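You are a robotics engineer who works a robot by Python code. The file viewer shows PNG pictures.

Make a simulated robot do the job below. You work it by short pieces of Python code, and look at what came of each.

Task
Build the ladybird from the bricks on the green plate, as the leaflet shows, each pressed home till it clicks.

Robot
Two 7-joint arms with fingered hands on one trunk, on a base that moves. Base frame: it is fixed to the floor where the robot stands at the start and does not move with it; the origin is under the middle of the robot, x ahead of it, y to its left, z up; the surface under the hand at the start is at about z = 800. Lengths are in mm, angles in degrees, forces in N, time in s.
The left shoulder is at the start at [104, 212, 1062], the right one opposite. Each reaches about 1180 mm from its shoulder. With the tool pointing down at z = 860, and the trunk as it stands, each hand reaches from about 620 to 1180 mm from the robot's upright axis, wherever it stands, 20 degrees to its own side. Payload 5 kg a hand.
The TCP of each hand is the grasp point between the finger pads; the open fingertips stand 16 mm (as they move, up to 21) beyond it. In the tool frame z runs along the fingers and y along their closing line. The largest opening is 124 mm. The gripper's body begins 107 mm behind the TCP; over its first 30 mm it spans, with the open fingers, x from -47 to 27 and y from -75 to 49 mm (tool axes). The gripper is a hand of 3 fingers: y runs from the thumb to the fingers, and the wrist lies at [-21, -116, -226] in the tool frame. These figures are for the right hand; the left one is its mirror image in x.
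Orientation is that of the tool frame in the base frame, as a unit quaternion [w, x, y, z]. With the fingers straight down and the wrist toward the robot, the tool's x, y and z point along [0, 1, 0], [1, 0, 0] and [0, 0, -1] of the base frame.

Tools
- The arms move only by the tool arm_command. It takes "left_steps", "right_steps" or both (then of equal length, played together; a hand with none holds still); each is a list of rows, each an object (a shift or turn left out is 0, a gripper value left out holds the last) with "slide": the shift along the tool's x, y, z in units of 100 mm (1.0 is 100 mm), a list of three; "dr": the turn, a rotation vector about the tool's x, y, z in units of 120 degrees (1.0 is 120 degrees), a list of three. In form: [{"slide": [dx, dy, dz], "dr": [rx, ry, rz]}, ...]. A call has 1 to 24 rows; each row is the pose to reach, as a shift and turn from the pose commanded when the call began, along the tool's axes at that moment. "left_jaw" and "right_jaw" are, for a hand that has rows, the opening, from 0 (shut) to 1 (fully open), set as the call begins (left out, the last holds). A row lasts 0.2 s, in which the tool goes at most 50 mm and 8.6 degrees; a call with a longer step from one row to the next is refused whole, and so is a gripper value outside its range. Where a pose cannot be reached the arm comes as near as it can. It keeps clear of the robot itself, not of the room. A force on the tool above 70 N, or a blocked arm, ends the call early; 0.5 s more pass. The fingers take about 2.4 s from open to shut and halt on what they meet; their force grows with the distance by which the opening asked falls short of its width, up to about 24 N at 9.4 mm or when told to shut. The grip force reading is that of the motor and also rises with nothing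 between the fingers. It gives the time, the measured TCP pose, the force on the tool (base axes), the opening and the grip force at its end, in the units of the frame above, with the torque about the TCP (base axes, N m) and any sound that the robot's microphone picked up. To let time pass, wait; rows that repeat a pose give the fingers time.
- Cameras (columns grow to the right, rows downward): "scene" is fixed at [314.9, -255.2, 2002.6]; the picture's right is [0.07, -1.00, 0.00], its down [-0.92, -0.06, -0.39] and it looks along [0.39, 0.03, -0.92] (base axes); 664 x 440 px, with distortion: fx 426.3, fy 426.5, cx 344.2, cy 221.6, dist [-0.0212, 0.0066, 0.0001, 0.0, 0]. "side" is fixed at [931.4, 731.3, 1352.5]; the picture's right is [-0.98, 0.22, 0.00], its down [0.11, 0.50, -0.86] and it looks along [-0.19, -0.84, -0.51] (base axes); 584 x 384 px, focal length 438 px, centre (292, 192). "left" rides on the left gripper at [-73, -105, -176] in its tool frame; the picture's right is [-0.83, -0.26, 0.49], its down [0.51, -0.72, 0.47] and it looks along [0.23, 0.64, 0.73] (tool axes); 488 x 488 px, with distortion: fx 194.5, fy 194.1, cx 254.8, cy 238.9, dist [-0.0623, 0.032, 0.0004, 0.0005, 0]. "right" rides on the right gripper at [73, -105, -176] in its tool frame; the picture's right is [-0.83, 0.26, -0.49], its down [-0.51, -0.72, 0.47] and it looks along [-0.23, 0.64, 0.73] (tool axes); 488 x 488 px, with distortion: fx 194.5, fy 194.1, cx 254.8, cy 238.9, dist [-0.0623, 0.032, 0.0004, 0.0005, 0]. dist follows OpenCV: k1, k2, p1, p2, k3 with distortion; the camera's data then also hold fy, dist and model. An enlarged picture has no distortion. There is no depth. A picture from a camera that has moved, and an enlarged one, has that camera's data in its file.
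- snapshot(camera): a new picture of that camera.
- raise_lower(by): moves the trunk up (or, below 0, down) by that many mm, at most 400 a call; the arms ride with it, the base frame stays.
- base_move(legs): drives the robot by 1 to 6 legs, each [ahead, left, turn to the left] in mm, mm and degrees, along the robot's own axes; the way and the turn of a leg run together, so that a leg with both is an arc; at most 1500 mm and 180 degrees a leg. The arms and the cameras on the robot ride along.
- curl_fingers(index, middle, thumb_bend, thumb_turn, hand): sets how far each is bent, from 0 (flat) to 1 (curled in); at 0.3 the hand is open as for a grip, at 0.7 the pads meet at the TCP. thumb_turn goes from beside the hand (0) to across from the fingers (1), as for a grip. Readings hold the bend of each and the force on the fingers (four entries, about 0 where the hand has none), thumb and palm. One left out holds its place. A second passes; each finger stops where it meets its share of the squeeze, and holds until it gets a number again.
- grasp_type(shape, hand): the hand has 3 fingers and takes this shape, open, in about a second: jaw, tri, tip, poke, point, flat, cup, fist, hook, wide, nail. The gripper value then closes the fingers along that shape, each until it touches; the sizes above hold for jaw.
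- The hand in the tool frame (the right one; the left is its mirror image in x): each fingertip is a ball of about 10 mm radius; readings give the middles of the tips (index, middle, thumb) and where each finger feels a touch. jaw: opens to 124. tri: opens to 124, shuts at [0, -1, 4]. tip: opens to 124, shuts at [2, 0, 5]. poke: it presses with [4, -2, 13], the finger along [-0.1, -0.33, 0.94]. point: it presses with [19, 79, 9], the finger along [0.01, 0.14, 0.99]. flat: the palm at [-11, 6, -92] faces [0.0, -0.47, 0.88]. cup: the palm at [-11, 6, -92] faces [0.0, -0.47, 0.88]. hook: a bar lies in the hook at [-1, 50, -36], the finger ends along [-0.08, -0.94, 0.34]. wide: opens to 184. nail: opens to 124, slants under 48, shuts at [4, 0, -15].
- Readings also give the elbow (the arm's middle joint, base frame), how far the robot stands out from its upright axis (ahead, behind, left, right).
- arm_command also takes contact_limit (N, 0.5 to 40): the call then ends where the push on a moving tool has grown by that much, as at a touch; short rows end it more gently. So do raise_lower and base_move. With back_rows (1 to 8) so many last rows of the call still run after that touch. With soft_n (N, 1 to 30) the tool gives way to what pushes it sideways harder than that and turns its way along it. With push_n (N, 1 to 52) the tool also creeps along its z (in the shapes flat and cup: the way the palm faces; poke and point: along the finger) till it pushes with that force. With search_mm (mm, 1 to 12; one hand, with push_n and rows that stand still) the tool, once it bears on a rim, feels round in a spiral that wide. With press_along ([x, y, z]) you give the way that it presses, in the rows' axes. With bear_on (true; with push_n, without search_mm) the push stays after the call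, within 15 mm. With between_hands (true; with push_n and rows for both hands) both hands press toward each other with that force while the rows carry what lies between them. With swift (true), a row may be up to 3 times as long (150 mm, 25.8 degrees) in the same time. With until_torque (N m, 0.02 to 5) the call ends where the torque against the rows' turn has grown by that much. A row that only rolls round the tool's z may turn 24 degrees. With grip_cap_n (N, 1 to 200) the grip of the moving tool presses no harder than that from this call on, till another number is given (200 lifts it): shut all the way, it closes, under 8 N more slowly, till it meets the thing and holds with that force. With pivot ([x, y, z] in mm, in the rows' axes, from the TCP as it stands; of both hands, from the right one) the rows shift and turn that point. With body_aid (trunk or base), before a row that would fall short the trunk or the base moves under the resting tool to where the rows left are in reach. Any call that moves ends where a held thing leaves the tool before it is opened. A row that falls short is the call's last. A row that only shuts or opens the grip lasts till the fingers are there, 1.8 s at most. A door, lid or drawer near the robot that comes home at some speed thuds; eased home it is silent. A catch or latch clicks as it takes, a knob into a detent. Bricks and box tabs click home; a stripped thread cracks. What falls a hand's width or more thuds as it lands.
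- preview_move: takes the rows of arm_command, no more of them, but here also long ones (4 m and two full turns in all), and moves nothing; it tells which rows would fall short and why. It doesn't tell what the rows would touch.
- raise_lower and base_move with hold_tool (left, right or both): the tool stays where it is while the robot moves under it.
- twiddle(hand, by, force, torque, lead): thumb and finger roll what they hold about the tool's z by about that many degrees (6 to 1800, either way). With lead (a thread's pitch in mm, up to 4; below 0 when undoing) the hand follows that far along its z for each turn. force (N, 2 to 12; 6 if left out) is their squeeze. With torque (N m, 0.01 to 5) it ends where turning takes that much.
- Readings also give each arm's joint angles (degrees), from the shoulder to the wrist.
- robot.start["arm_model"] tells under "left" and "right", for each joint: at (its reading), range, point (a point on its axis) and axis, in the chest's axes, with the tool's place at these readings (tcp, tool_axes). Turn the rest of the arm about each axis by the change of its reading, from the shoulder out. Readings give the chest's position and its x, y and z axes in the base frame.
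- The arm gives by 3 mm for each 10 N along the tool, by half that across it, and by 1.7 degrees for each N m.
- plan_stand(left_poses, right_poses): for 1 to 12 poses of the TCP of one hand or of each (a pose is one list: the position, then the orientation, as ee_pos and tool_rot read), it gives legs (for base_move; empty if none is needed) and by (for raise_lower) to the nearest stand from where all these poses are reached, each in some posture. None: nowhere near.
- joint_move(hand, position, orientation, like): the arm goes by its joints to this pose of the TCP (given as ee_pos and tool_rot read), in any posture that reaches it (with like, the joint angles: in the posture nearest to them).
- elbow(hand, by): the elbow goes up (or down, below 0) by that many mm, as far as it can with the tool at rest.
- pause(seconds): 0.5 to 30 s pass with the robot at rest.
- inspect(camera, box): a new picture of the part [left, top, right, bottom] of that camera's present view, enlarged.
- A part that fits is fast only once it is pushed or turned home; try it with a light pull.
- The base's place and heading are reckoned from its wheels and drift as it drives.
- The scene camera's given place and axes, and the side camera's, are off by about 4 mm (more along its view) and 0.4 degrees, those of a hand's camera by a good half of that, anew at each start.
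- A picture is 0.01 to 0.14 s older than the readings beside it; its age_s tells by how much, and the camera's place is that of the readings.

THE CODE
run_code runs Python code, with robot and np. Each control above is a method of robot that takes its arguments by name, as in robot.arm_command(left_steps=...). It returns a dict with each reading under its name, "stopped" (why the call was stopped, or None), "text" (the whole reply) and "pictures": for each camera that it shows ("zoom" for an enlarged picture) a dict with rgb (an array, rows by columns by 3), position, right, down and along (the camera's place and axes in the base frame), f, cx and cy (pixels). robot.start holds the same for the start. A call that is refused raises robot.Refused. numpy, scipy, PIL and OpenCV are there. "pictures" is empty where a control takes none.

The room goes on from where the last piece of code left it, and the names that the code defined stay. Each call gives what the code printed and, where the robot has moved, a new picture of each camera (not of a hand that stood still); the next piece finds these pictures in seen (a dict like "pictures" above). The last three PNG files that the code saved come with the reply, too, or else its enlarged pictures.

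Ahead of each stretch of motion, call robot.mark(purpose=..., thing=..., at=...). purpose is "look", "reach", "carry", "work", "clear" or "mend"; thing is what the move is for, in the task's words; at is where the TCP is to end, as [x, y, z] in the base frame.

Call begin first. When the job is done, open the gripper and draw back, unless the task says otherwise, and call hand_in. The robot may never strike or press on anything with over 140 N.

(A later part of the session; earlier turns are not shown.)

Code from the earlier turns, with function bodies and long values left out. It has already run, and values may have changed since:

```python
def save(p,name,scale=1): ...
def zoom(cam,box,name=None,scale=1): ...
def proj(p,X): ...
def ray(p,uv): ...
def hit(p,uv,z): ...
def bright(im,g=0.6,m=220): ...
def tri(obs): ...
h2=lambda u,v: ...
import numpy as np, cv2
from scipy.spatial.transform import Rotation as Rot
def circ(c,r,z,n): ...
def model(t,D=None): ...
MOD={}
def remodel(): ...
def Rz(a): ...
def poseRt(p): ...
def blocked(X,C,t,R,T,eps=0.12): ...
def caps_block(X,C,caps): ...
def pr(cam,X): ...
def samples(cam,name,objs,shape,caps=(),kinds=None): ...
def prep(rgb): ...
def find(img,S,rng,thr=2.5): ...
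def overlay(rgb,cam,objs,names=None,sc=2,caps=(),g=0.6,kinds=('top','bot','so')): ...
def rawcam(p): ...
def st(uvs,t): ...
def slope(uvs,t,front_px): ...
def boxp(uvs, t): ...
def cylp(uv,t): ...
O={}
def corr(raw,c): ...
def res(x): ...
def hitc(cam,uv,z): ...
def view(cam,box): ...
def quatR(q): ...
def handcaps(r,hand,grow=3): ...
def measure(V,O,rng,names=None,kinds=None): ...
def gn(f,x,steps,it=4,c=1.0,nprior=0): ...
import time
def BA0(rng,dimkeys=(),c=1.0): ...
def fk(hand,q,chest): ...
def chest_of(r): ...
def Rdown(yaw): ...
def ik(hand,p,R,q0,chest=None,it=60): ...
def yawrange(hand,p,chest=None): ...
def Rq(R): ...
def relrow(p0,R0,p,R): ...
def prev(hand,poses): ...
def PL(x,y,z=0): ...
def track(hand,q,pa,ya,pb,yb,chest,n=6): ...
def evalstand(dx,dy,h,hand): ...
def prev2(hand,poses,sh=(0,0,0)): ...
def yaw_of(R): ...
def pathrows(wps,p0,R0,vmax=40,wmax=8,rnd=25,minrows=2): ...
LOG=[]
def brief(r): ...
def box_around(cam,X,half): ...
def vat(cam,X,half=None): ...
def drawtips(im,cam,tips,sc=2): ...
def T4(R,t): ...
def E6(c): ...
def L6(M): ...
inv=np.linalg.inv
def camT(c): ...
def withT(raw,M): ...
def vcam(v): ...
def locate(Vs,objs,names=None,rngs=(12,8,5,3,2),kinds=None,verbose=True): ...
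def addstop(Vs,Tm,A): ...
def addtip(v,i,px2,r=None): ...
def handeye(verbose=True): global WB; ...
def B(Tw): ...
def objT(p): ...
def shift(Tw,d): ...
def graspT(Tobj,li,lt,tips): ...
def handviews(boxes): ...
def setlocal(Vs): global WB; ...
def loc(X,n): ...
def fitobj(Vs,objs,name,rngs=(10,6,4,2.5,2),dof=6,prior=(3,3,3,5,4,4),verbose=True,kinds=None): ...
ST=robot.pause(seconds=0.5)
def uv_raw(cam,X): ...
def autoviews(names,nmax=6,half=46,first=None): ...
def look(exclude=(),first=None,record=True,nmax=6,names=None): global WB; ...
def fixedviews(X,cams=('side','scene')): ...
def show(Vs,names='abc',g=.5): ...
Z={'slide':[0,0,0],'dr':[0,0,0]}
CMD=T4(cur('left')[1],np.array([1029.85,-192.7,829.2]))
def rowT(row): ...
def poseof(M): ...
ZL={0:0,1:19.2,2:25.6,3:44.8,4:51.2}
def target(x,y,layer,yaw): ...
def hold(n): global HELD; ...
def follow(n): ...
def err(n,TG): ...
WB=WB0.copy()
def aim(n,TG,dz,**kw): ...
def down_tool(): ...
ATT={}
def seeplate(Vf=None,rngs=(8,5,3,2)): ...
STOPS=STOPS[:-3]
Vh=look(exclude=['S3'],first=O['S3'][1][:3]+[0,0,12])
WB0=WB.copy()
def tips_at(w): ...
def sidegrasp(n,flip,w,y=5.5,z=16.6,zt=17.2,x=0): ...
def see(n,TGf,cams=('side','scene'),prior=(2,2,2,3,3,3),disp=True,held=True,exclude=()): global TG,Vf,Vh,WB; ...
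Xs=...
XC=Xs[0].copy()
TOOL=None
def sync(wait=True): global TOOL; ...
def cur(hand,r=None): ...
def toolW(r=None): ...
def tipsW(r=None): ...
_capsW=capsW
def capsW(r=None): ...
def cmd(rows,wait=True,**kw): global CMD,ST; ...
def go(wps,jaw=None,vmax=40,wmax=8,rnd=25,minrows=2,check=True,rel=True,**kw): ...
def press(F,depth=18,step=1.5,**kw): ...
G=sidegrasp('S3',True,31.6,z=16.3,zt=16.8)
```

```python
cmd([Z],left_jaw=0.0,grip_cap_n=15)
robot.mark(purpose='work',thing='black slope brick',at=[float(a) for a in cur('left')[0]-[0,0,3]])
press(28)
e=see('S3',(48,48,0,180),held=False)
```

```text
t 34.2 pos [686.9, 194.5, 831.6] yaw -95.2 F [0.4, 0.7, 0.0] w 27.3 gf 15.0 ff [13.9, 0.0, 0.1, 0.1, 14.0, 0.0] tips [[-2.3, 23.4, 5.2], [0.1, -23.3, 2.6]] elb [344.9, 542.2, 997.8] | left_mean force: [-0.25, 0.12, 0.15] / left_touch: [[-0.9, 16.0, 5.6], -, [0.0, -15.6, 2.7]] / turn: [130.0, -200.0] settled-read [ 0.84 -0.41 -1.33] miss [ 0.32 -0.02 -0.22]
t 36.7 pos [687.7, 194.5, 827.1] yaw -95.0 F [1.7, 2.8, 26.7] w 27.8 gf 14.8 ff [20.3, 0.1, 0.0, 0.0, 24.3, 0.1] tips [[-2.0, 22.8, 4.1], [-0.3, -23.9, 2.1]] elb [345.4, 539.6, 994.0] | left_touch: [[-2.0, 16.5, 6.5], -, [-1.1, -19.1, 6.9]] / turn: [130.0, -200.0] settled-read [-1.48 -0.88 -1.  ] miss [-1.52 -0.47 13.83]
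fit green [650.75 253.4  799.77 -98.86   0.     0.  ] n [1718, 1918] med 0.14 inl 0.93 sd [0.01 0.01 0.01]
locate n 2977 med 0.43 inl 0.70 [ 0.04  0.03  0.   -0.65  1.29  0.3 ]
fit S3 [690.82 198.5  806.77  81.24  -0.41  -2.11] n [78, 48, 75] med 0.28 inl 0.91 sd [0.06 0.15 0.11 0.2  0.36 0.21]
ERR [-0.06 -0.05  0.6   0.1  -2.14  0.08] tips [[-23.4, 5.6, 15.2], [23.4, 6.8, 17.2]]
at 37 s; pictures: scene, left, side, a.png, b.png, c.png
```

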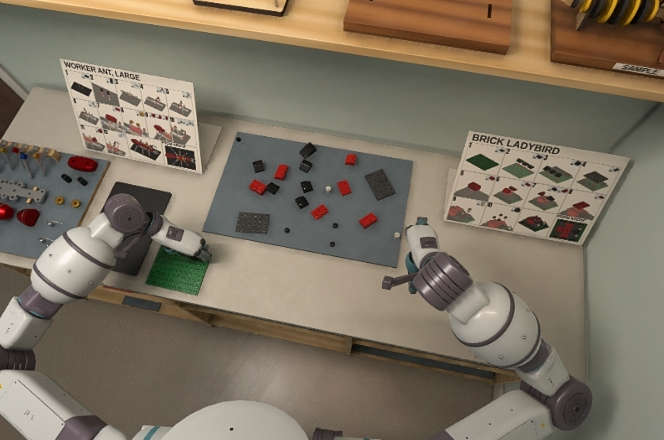

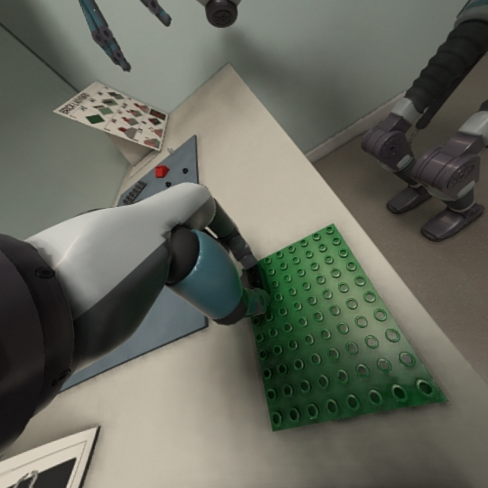

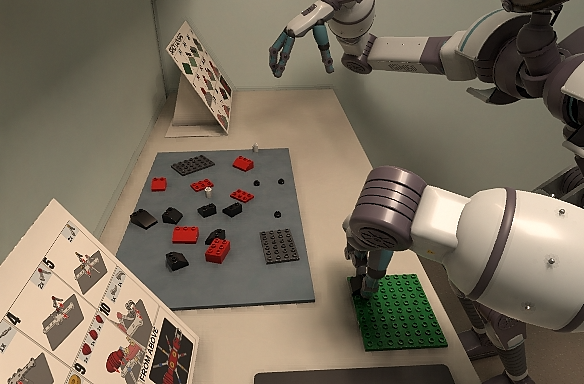

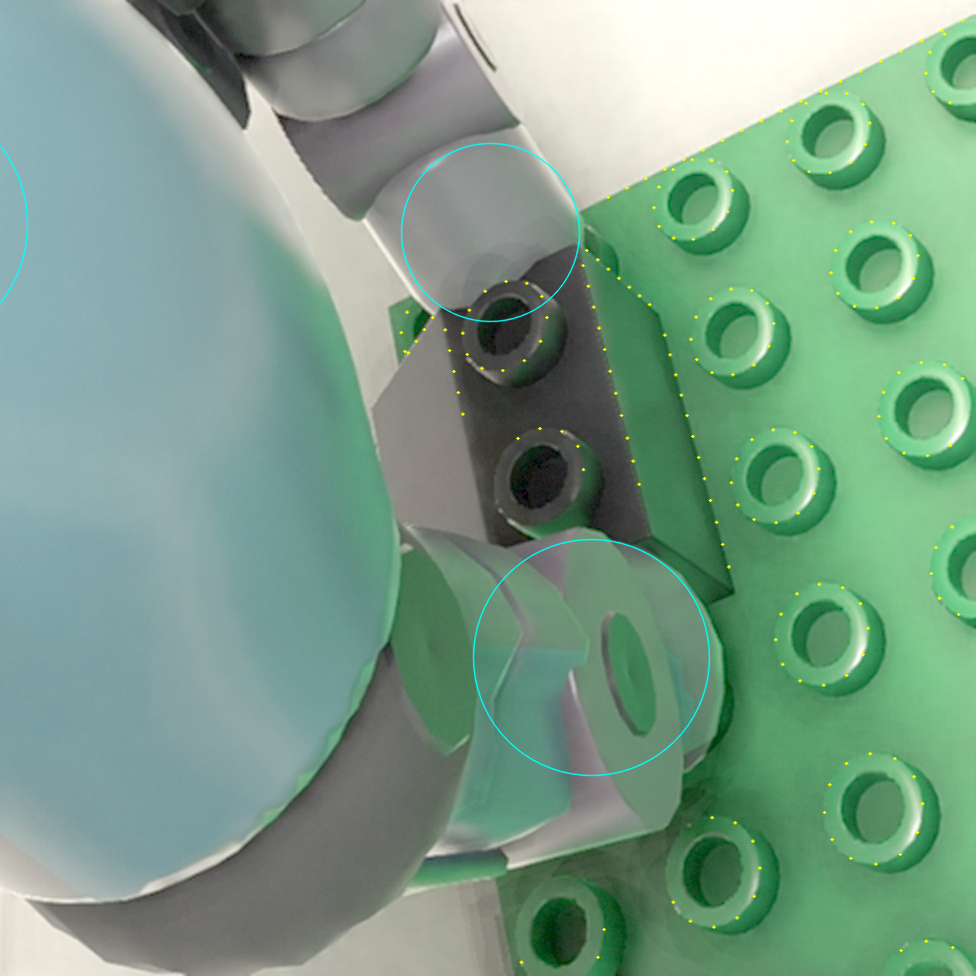

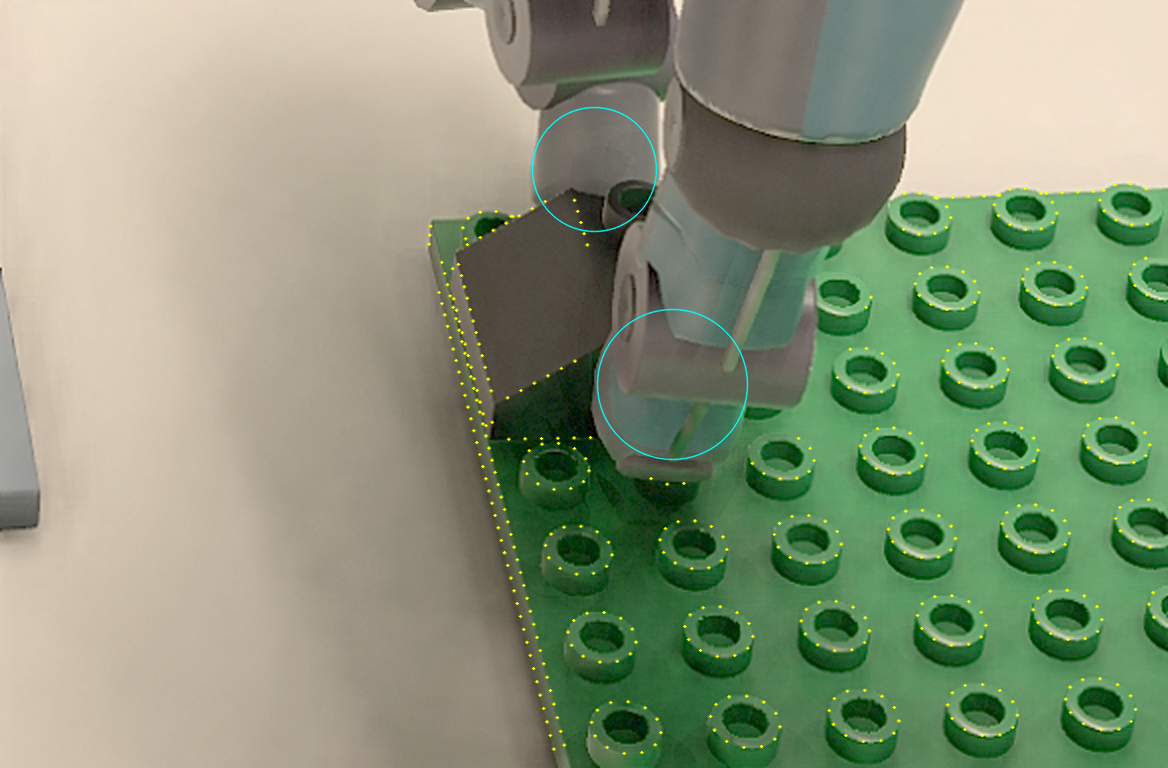

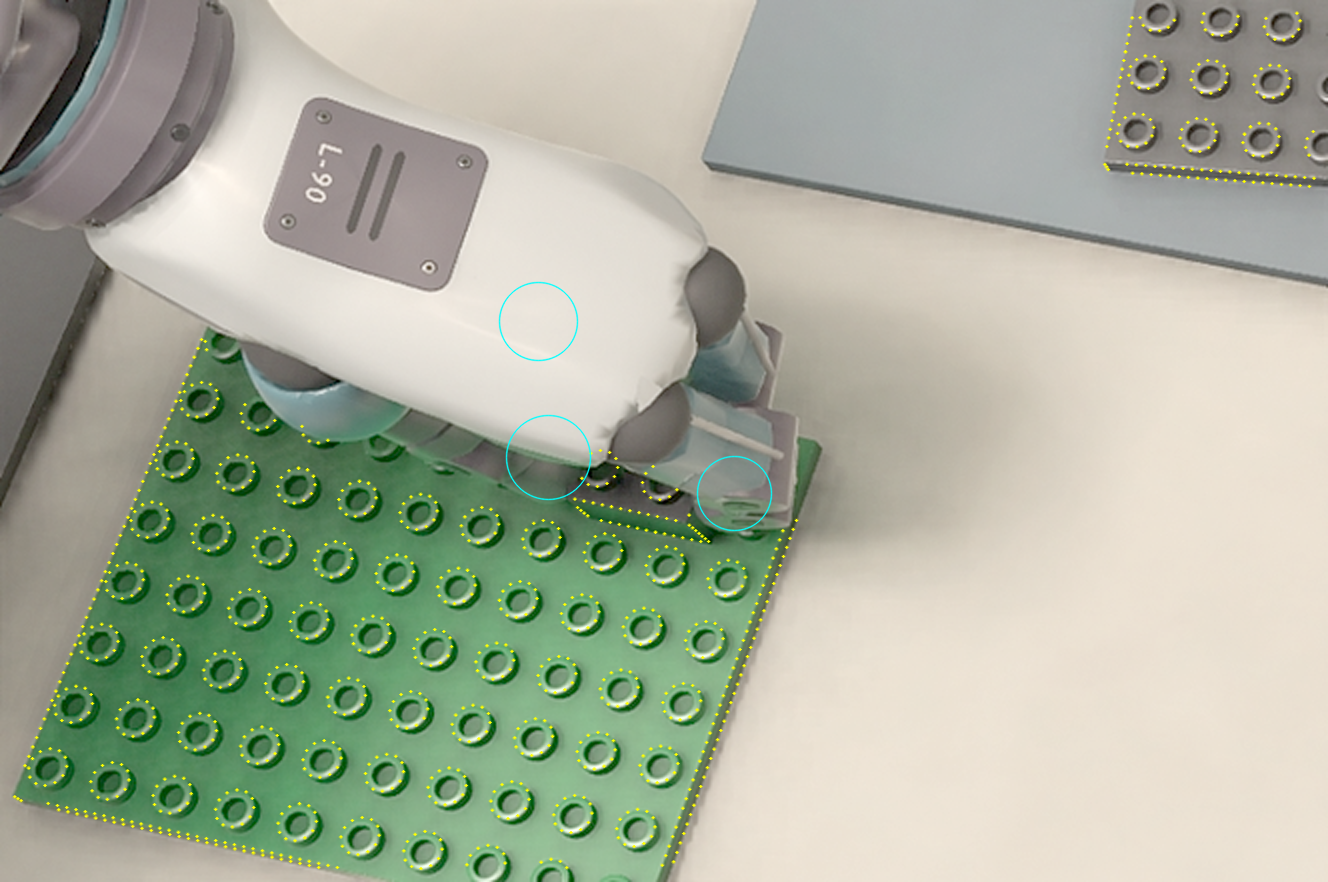

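```python
press(12,depth=7.5)
e=see('S3',(48,48,0,180),held=False)
```

```text
t 38.3 pos [688.7, 194.7, 827.1] yaw -94.9 F [2.9, 0.2, 5.2] w 27.6 gf 15.3 ff [14.4, 0.0, 0.0, 0.1, 15.1, 0.1] tips [[-1.5, 21.9, 4.7], [-0.3, -23.9, 2.1]] elb [347.3, 536.3, 994.0] STOPPED:stopped in row 5 (left hand): the force on the tool changed by as much as was asked; the commanded pose now lies on the row's line, as far along as the tool got | left_touch: [[-1.2, 14.4, 4.7], -, [-0.1, -15.6, 2.5]] / turn: [130.0, -200.0] settled-read [ 0.12 -0.84 -1.04] miss [2.6  0.24 7.46]
fit green [653.01 253.79 799.77 -99.18   0.     0.  ] n [1717, 1926] med 0.14 inl 0.93 sd [0.01 0.01 0.01]
locate n 3017 med 0.42 inl 0.69 [ 0.01  0.04  0.03 -0.47  0.91 -0.32]
fit S3 [692.78 198.66 806.44  80.95  -0.23  -1.07] n [79, 47, 77] med 0.25 inl 0.87 sd [0.06 0.15 0.11 0.2  0.35 0.21]
ERR [-0.08 -0.06  0.27  0.13 -1.1   0.06] tips [[-22.0, 5.2, 15.3], [23.8, 7.0, 17.9]]
at 38 s; pictures: scene, side, a.png, b.png, c.png
```

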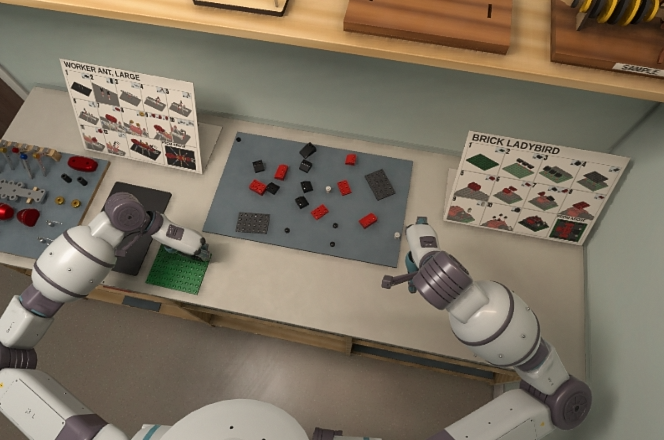

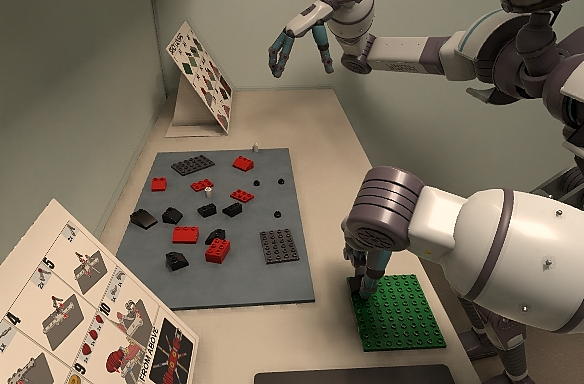

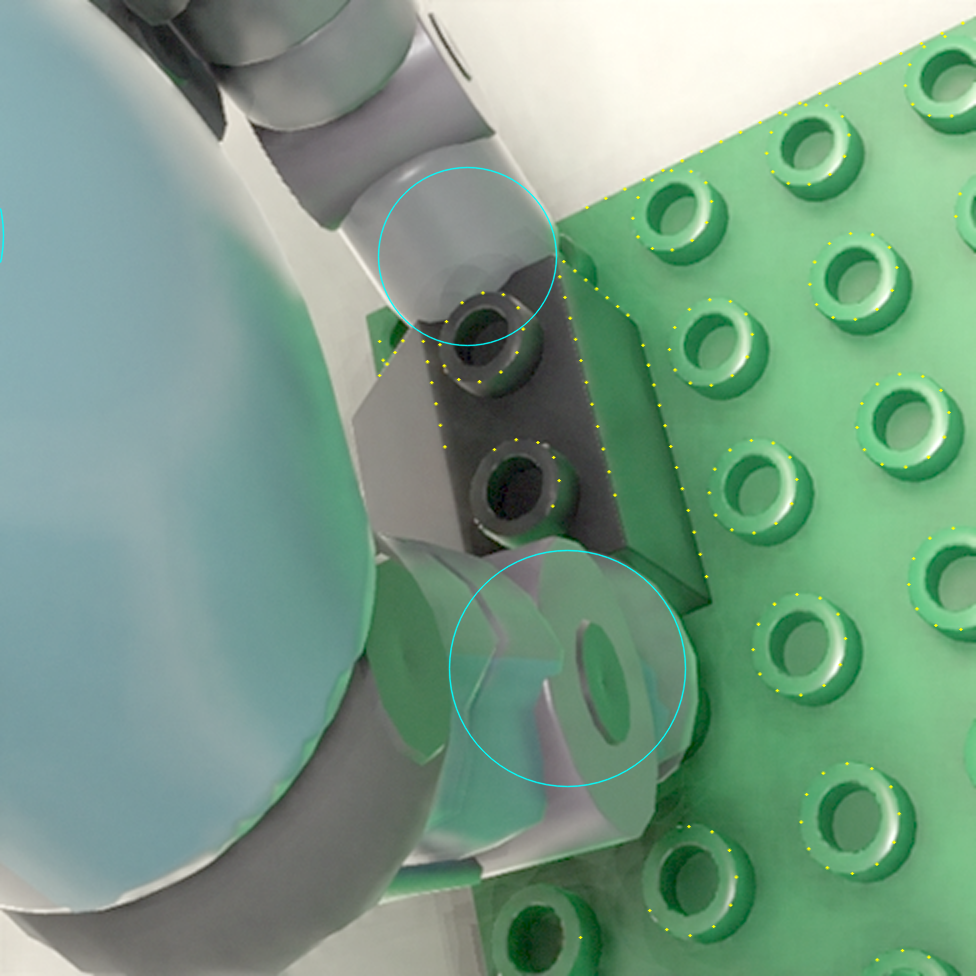

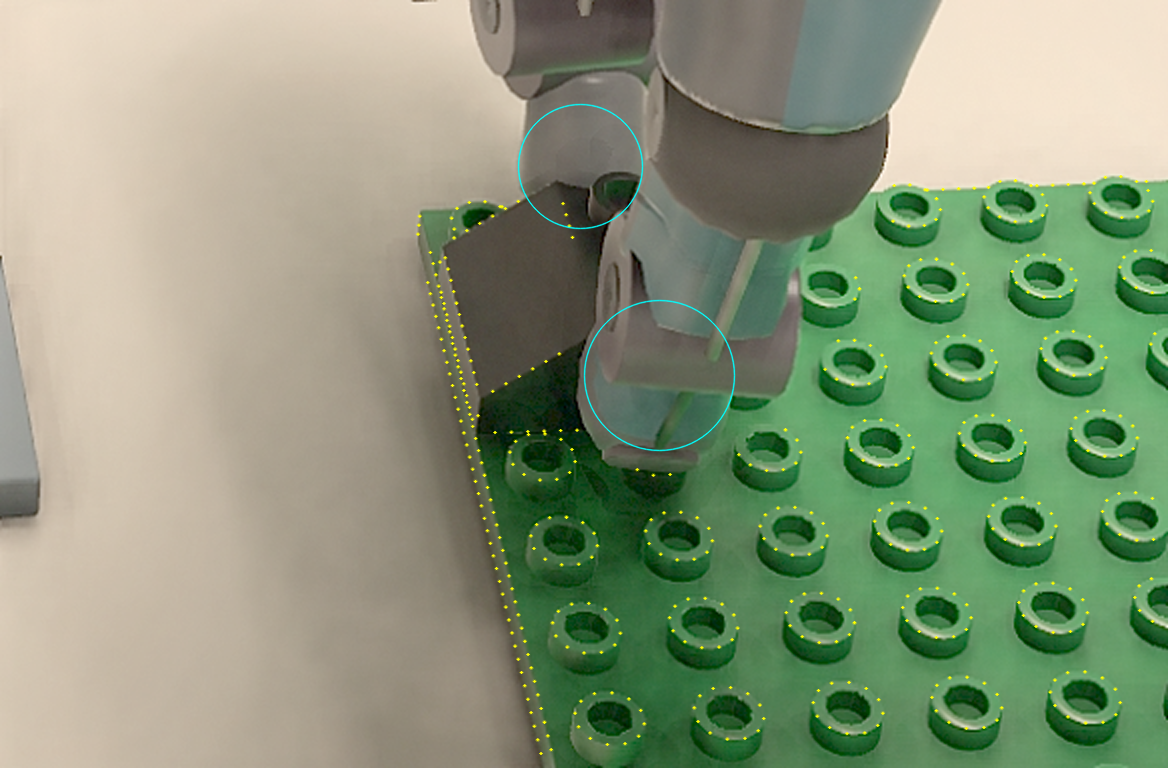

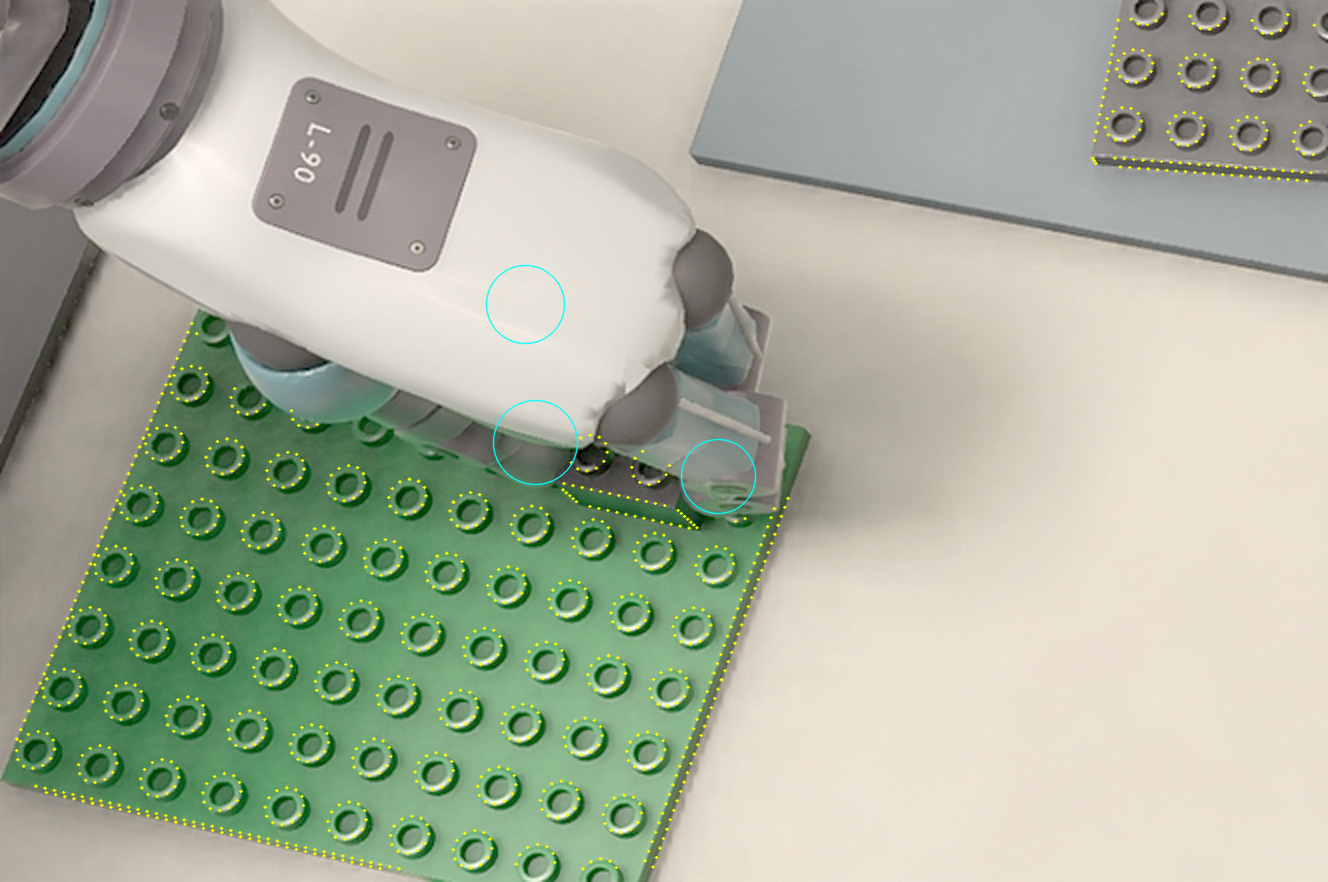

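```python
robot.mark(purpose='work',thing='black slope brick',at=[float(a) for a in cur('left')[0]+[6,-1,0]])
cmd([Z],left_jaw=35/124)
e=see('S3',(48,48,0,180),held=False,disp=False)
G=sidegrasp('S3',True,31.6,y=-0.5,z=17,zt=17); print(G[:3,3]-toolW()[:3,3])
go([B(shift(G,(0,0,0.5)))],vmax=5)
e=see('S3',(48,48,0,180),held=False)
```

```text
t 40.2 pos [689.6, 195.6, 826.7] yaw -95.2 F [0.0, 0.4, -0.1] w 34.3 gf 0.1 ff [0.1, 0.0, 0.1, 0.0, 0.0, 0.1] tips [[-0.9, 27.1, 4.2], [-0.1, -28.5, 5.1]] elb [347.3, 536.3, 994.0] | left_mean force: [-0.11, 0.05, 1.39] / turn: [130.0, -200.0] settled-read [-0.08 -1.29 -0.34] miss [0.7  0.45 0.29]
fit green [652.79 253.87 799.77 -99.2    0.     0.  ] n [1669, 1917] med 0.16 inl 0.93 sd [0.01 0.01 0.01]
locate n 2969 med 0.40 inl 0.71 [-0.01 -0.03 -0.12  0.78  0.63  0.53]
fit S3 [692.54 198.75 806.45  80.99  -0.19  -1.08] n [107, 52, 92] med 0.28 inl 0.84 sd [0.06 0.12 0.11 0.18 0.26 0.2 ]
ERR [-0.06 -0.05  0.28  0.18 -1.09  0.02] tips [[-27.1, 4.2, 15.1], [28.4, 7.1, 14.1]]
[ 6.22 -1.29  3.05]
t 41.3 pos [694.6, 193.6, 828.5] yaw -95.6 F [0.1, 0.5, 0.3] w 34.6 gf 0.0 ff [0.1, 0.0, 0.0, 0.1, 0.1, 0.0] tips [[-0.9, 27.1, 4.2], [-0.1, -28.5, 5.1]] elb [348.7, 537.1, 990.8] | turn: [130.0, -200.0] settled-read [-1.22 -1.28 -1.28] miss [-2.36 -0.68 -2.68]
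fit green [652.73 253.66 799.77 -99.27   0.     0.  ] n [1691, 1981] med 0.15 inl 0.93 sd [0.01 0.01 0.01]
locate n 2938 med 0.39 inl 0.72 [-0.03  0.02 -0.01 -0.68  0.14 -0.24]
fit S3 [692.39 198.47 806.41  80.86  -0.25  -1.09] n [116, 39, 114] med 0.29 inl 0.86 sd [0.05 0.1  0.09 0.16 0.23 0.18]
ERR [-0.07 -0.03  0.24  0.13 -1.12  0.07] tips [[-28.4, -0.6, 18.2], [27.1, 1.9, 15.4]]
at 41 s; pictures: scene, left, side, a.png, b.png, c.png
```

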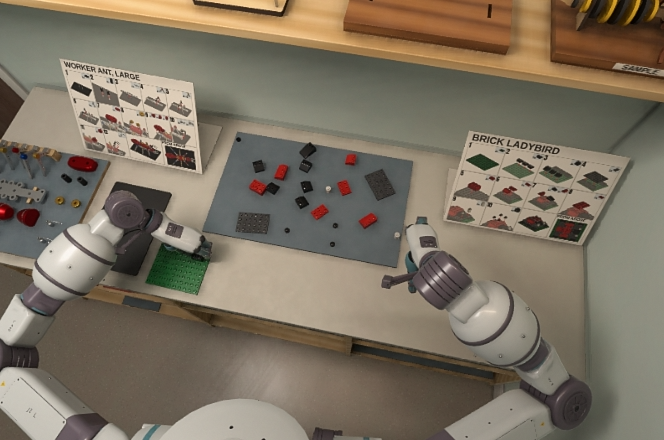

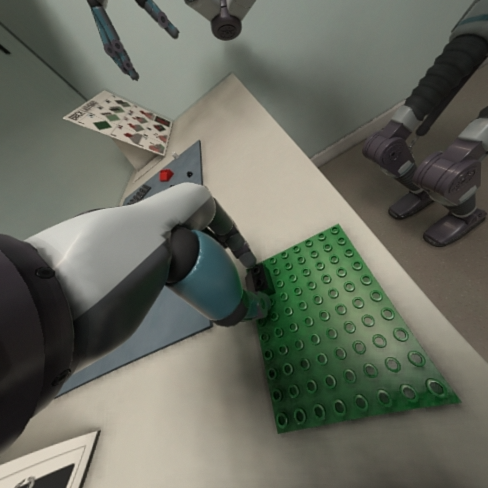

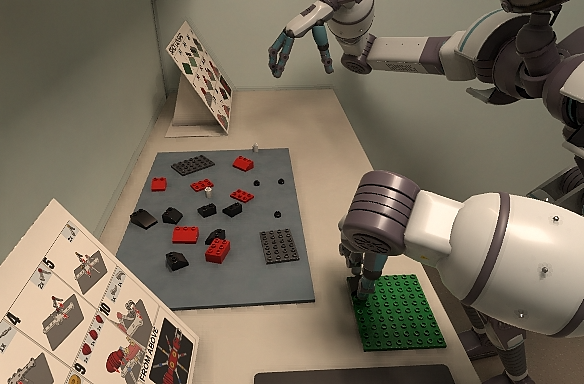

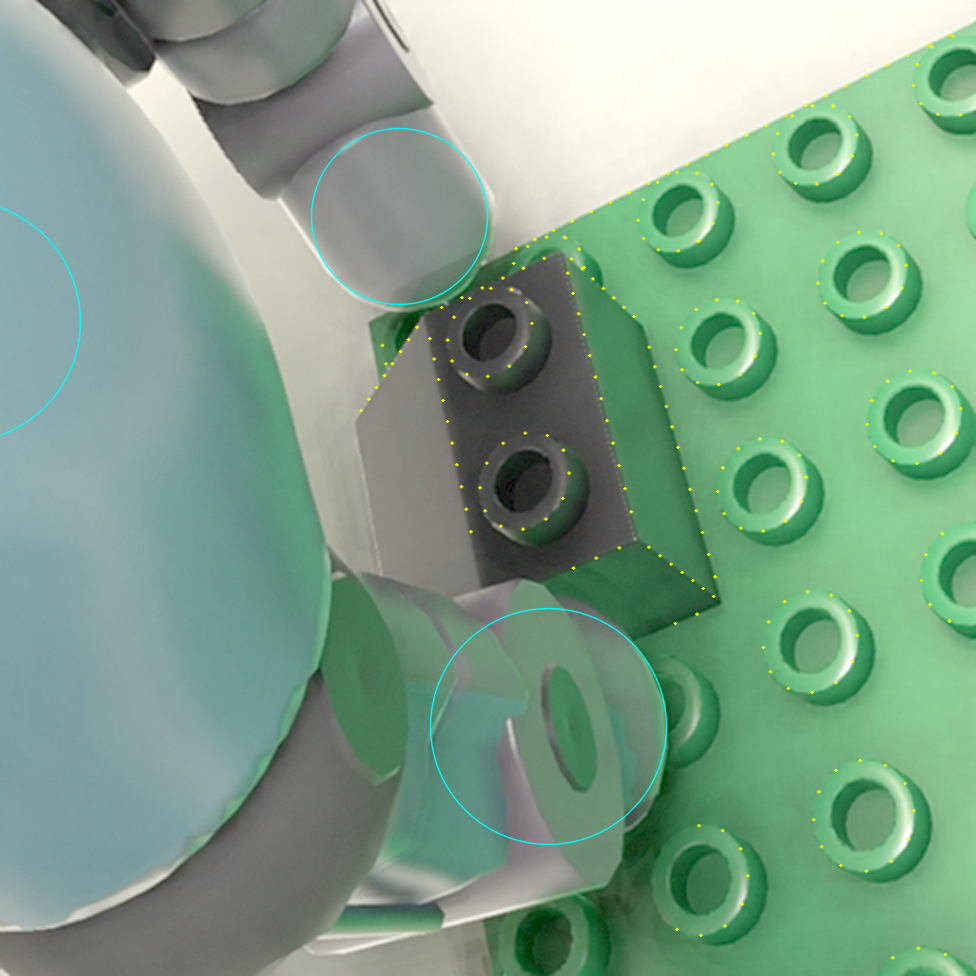

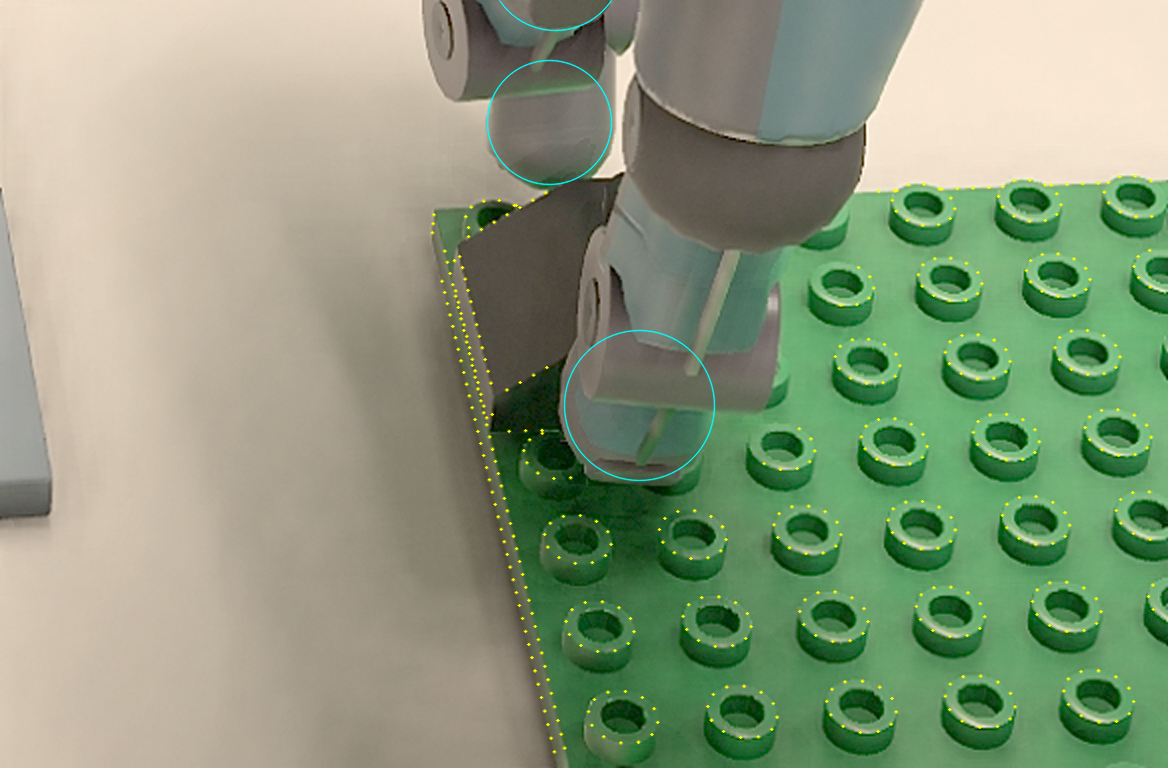

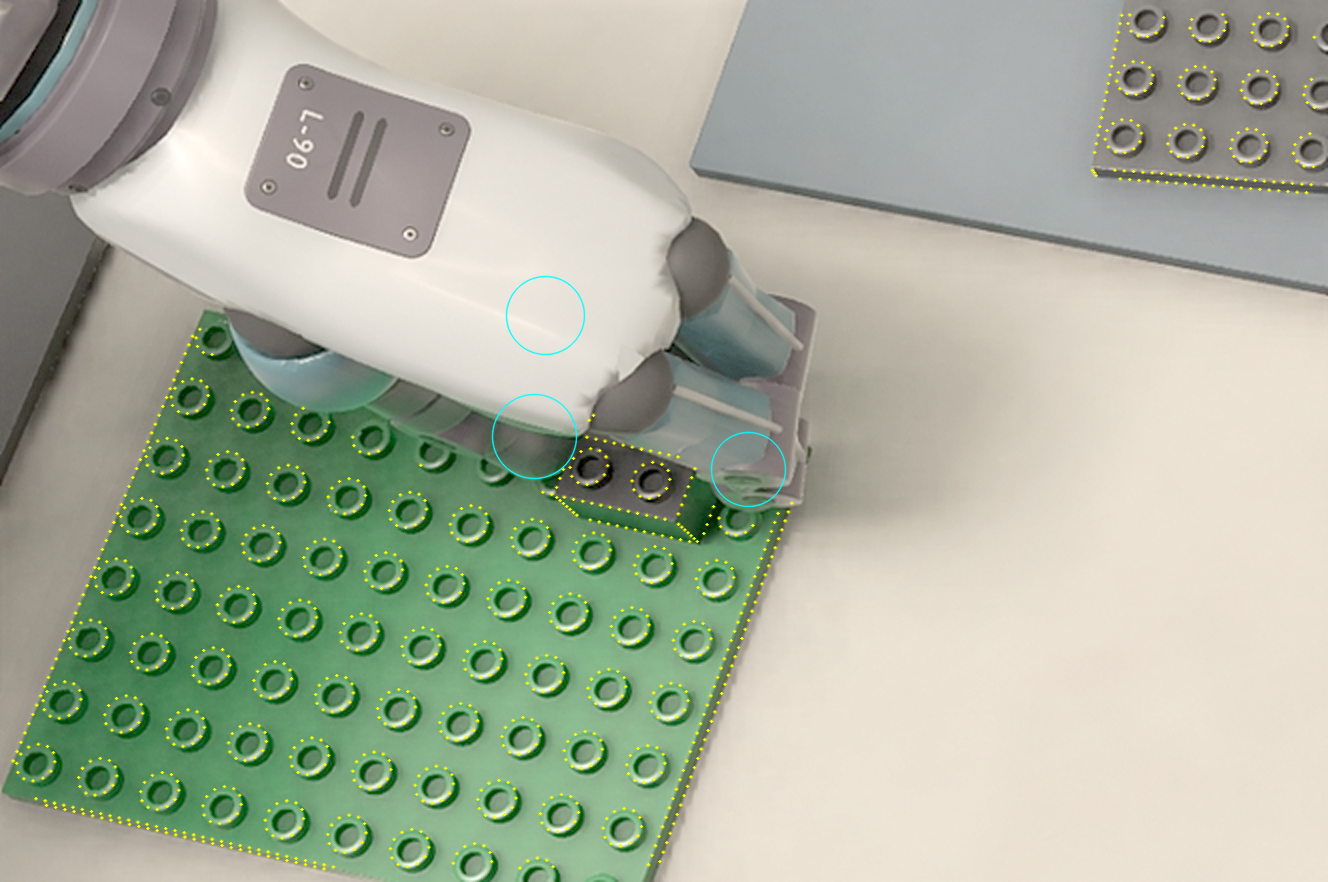

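```python
cmd([Z],left_jaw=0.0,grip_cap_n=18)
press(33,depth=22,step=2)
print([l for l in ST['text'].split('\n') if not l.startswith(('left_','right_'))])
e=see('S3',(48,48,0,180),held=False)
```

```text
t 42.6 pos [694.7, 193.6, 828.5] yaw -95.6 F [0.7, 0.4, 0.0] w 24.8 gf 18.1 ff [17.2, 0.1, 0.0, 0.0, 17.0, 0.0] tips [[-1.8, 21.9, 5.1], [-0.4, -23.9, 3.9]] elb [348.7, 537.1, 990.8] | left_mean force: [-0.1, -0.01, 0.22] / left_touch: [[-1.5, 16.1, 4.7], -, [-0.3, -16.3, 3.7]] / turn: [130.0, -200.0] settled-read [-1.27 -1.32 -1.27] miss [ 0.05 -0.04  0.01]
t 45.3 pos [694.3, 193.0, 827.5] yaw -95.5 F [2.7, 0.7, 4.6] w 25.4 gf 18.0 ff [17.9, 0.1, 0.1, 0.0, 19.7, 0.0] tips [[-1.8, 21.9, 5.1], [1.5, -22.8, 2.9]] elb [348.4, 535.3, 988.2] STOPPED:stopped in row 11 (left hand): the force on the tool changed by as much as was asked; the commanded pose now lies on the row's line, as far along as the tool got | left_touch: [[-1.4, 15.6, 4.8], -, [0.0, -17.2, 4.3]] / turn: [130.0, -200.0] / heard: click settled-read [ 1.68 -0.9  -1.75] miss [ 2.55 -0.17 20.52]
['t: 45.3', "left joints allow a turn about the tool's z of: [130.0, -200.0]", 'trunk travel left (down, up): [-248.0, 316.0]', 'robot x, y, heading: [35.5, -100.1, -0.2]', 'stands out: [752.0, 301.0, 726.0, 725.0]', 'chest position: [123.4, -100.4, 1071.2]', 'chest axes: [[0.7937, -0.001, -0.6083], [0.0014, 1.0, 0.0002], [0.6083, -0.001, 0.7937]]', 'heard: click', "stopped in row 11 (left hand): the force on the tool changed by as much as was asked; the commanded pose now lies on the row's line, as far along as the tool got"]
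fit green [ 655.11  252.68  799.77 -100.3     0.      0.  ] n [1754, 1992] med 0.22 inl 0.92 sd [0.01 0.01 0.01]
locate n 3039 med 0.44 inl 0.68 [ 0.03  0.05  0.02 -0.26 -0.13 -0.86]
fit S3 [693.77 196.83 806.24  79.85   0.05  -0.65] n [109, 33, 101] med 0.31 inl 0.79 sd [0.05 0.11 0.11 0.17 0.25 0.19]
ERR [-0.04 -0.02  0.07  0.15 -0.63 -0.17] tips [[-21.5, 0.1, 16.1], [23.4, 0.5, 16.9]]
at 45 s; pictures: scene, left, side, a.png, b.png, c.png
```

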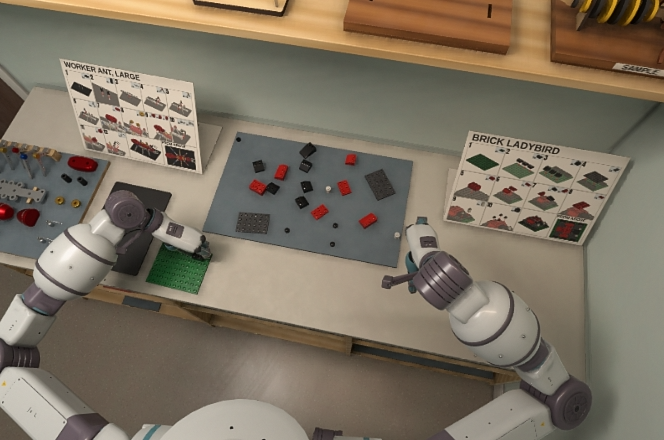

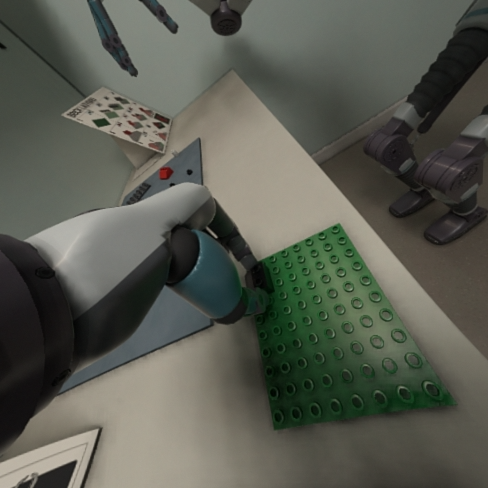

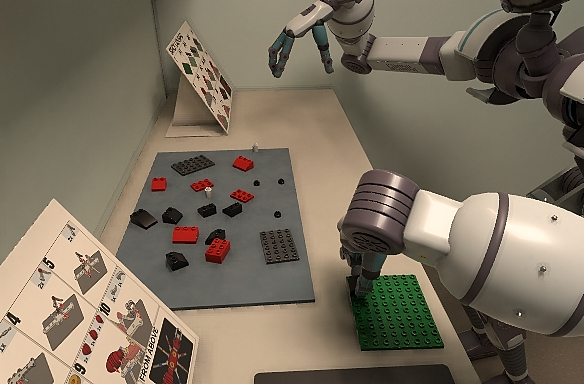

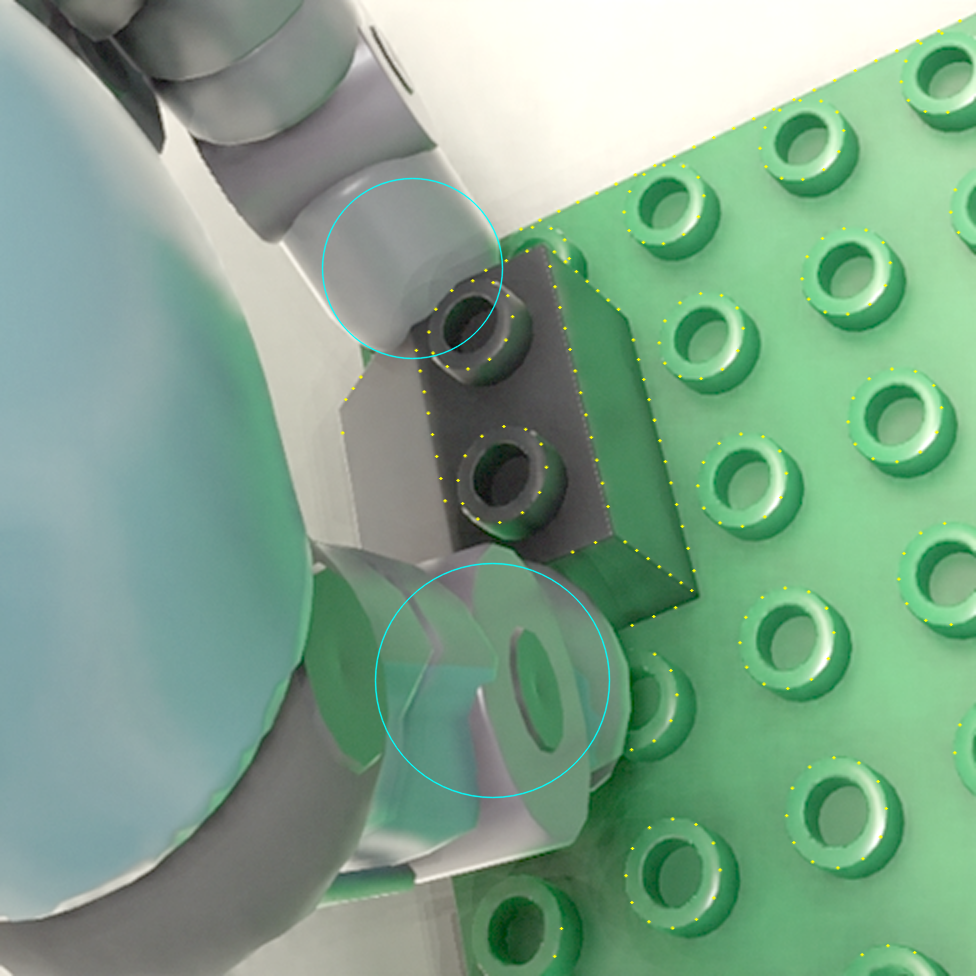

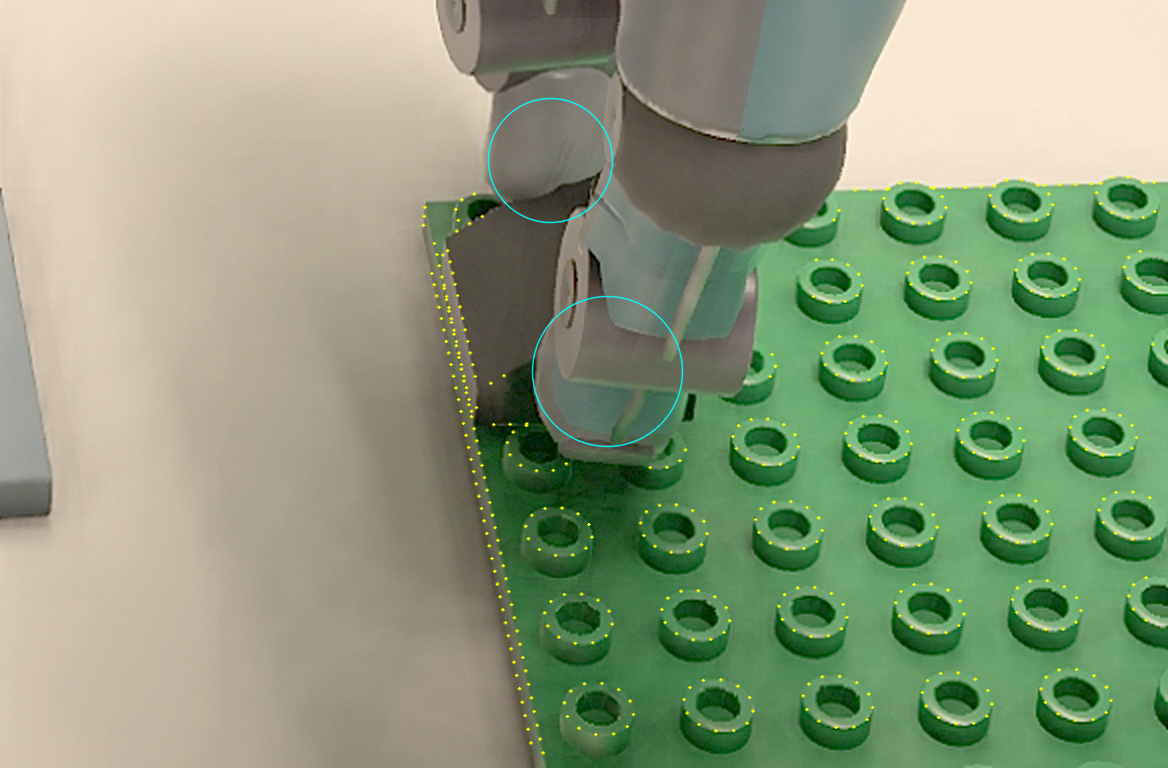

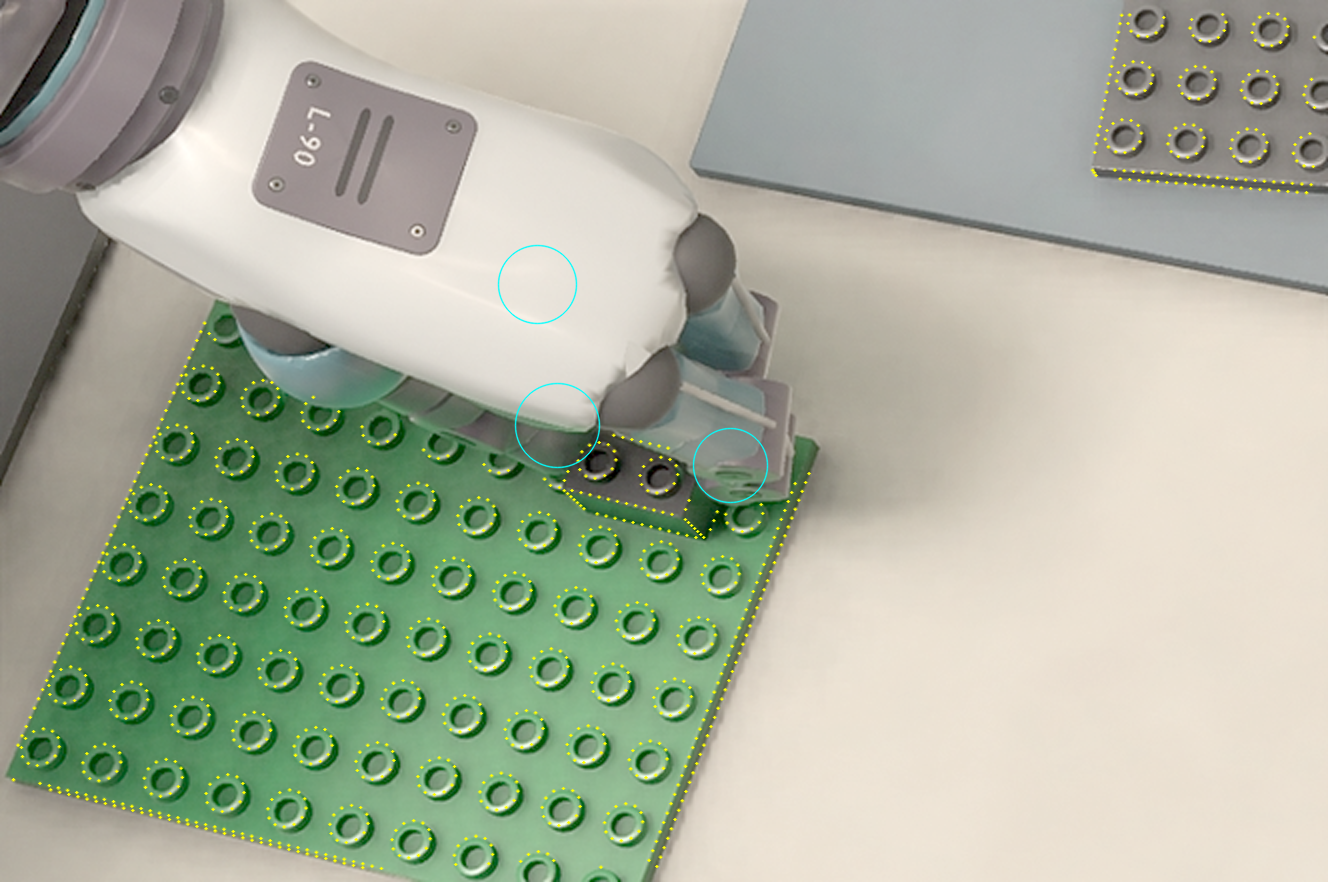

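```python
def seat(n,TGf):
    ATT[n]=T4(Rz(TGf[3]),[TGf[0],TGf[1],6.4+ZL[TGf[2]]]); O[n][1]=poseof(objT(O['green'][1])@ATT[n])
seat('S3',(48,48,0,180))
def tips_at(w):
    s_=(w+17)/2
    return np.array([-1.5,s_-0.7,5.3]),np.array([0.2,-s_-0.7,4.0])
def sidegrasp(n,flip,w,y=2,z=16.6,zt=17.0,x=0,yt=None):
    s_=(w+17)/2; sg=-1 if flip else 1
    return graspT(objT(O[n][1]),(x+sg*(s_-.7),y,z),(x-sg*(s_+.7),y if yt is None else yt,zt),tips_at(w))
def fl(a): return [float(x) for x in a]
def release(w,thing):
    robot.mark(purpose='clear',thing=thing,at=fl(cur('left')[0]+[0,0,40])); cmd([Z],left_jaw=w/124,wait=False)
def approach(n,G,jaw,thing,up=50,hover=14,via=None,exclude=(),**kw):
    global WB,Vh
    WB=WB0.copy(); Tw=toolW(); zt=max(Tw[2,3]+up*.7,G[2,3]+up,O['green'][1][2]+TOP+45)
    robot.mark(purpose='reach',thing=thing,at=fl(B(G)[0]))
    w=[B(shift(Tw,(0,0,zt-Tw[2,3])))]+[B(v) for v in (via or [])]+[B(shift(G,(0,0,zt-G[2,3]))),B(shift(G,(0,0,hover)))]
    go(w,jaw=jaw/124,**kw); seeplate(rngs=(5,3,2))
    Vh=look(first=O[n][1][:3]+[0,0,MOD[O[n][0]]['H']*.7],exclude=exclude); print('tips',loc(tipsW(),n)[[0,2]].round(1).tolist(),'to go',G[:3,3]-toolW()[:3,3])
TOP=30
release(42,'black slope brick')
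G=sidegrasp('S2',True,31.6,y=4,z=22.2,zt=17); print(yaw_of(G))
approach('S2',G,44,'black slope brick',hover=10)
Vf=fixedviews(O['S2'][1][:3]); show([Vh[0]]+Vf)
```

```text
t 47.1 pos [695.8, 192.7, 826.6] yaw -95.4 F [-0.7, -0.6, 0.4] w 42.0 gf 0.0 ff [0.0, 0.0, 0.0, 0.0, 0.0, 0.1] tips [[-1.5, 31.1, 4.6], [-0.7, -33.0, 4.6]] elb [348.4, 535.3, 988.2] | left_mean force: [-0.07, -0.09, 0.35] / turn: [130.0, -200.0] settled-read [0.   0.27 0.2 ] miss [-0.18  0.87  1.05]
65.79920139613952
t 52.4 pos [1015.9, -96.2, 840.5] yaw 65.5 F [-0.5, -1.3, 0.7] w 43.4 gf 0.1 ff [0.1, 0.0, 0.1, 0.0, 0.0, 0.0] tips [[-1.0, 31.3, 5.8], [0.0, -32.7, 4.1]] elb [614.4, 84.5, 1008.0] | turn: [170.0, -30.0] settled-read [-0.69  0.12  0.59] miss [-1.97 -1.   -0.57]
fit green [655.12 253.67 799.77 -99.89   0.     0.  ] n [1826, 1494] med 0.16 inl 0.90 sd [0.01 0.01 0.01]
locate n 1212 med 0.28 inl 0.84 [-0.03 -0.01  0.07  0.76  0.04  0.61]
tips [[-29.6, 2.4, 31.4], [34.0, 3.4, 24.5]] to go [ 1.55  0.95 -8.63]
at 52 s; pictures: scene, left, side, a.png, b.png, c.png
```

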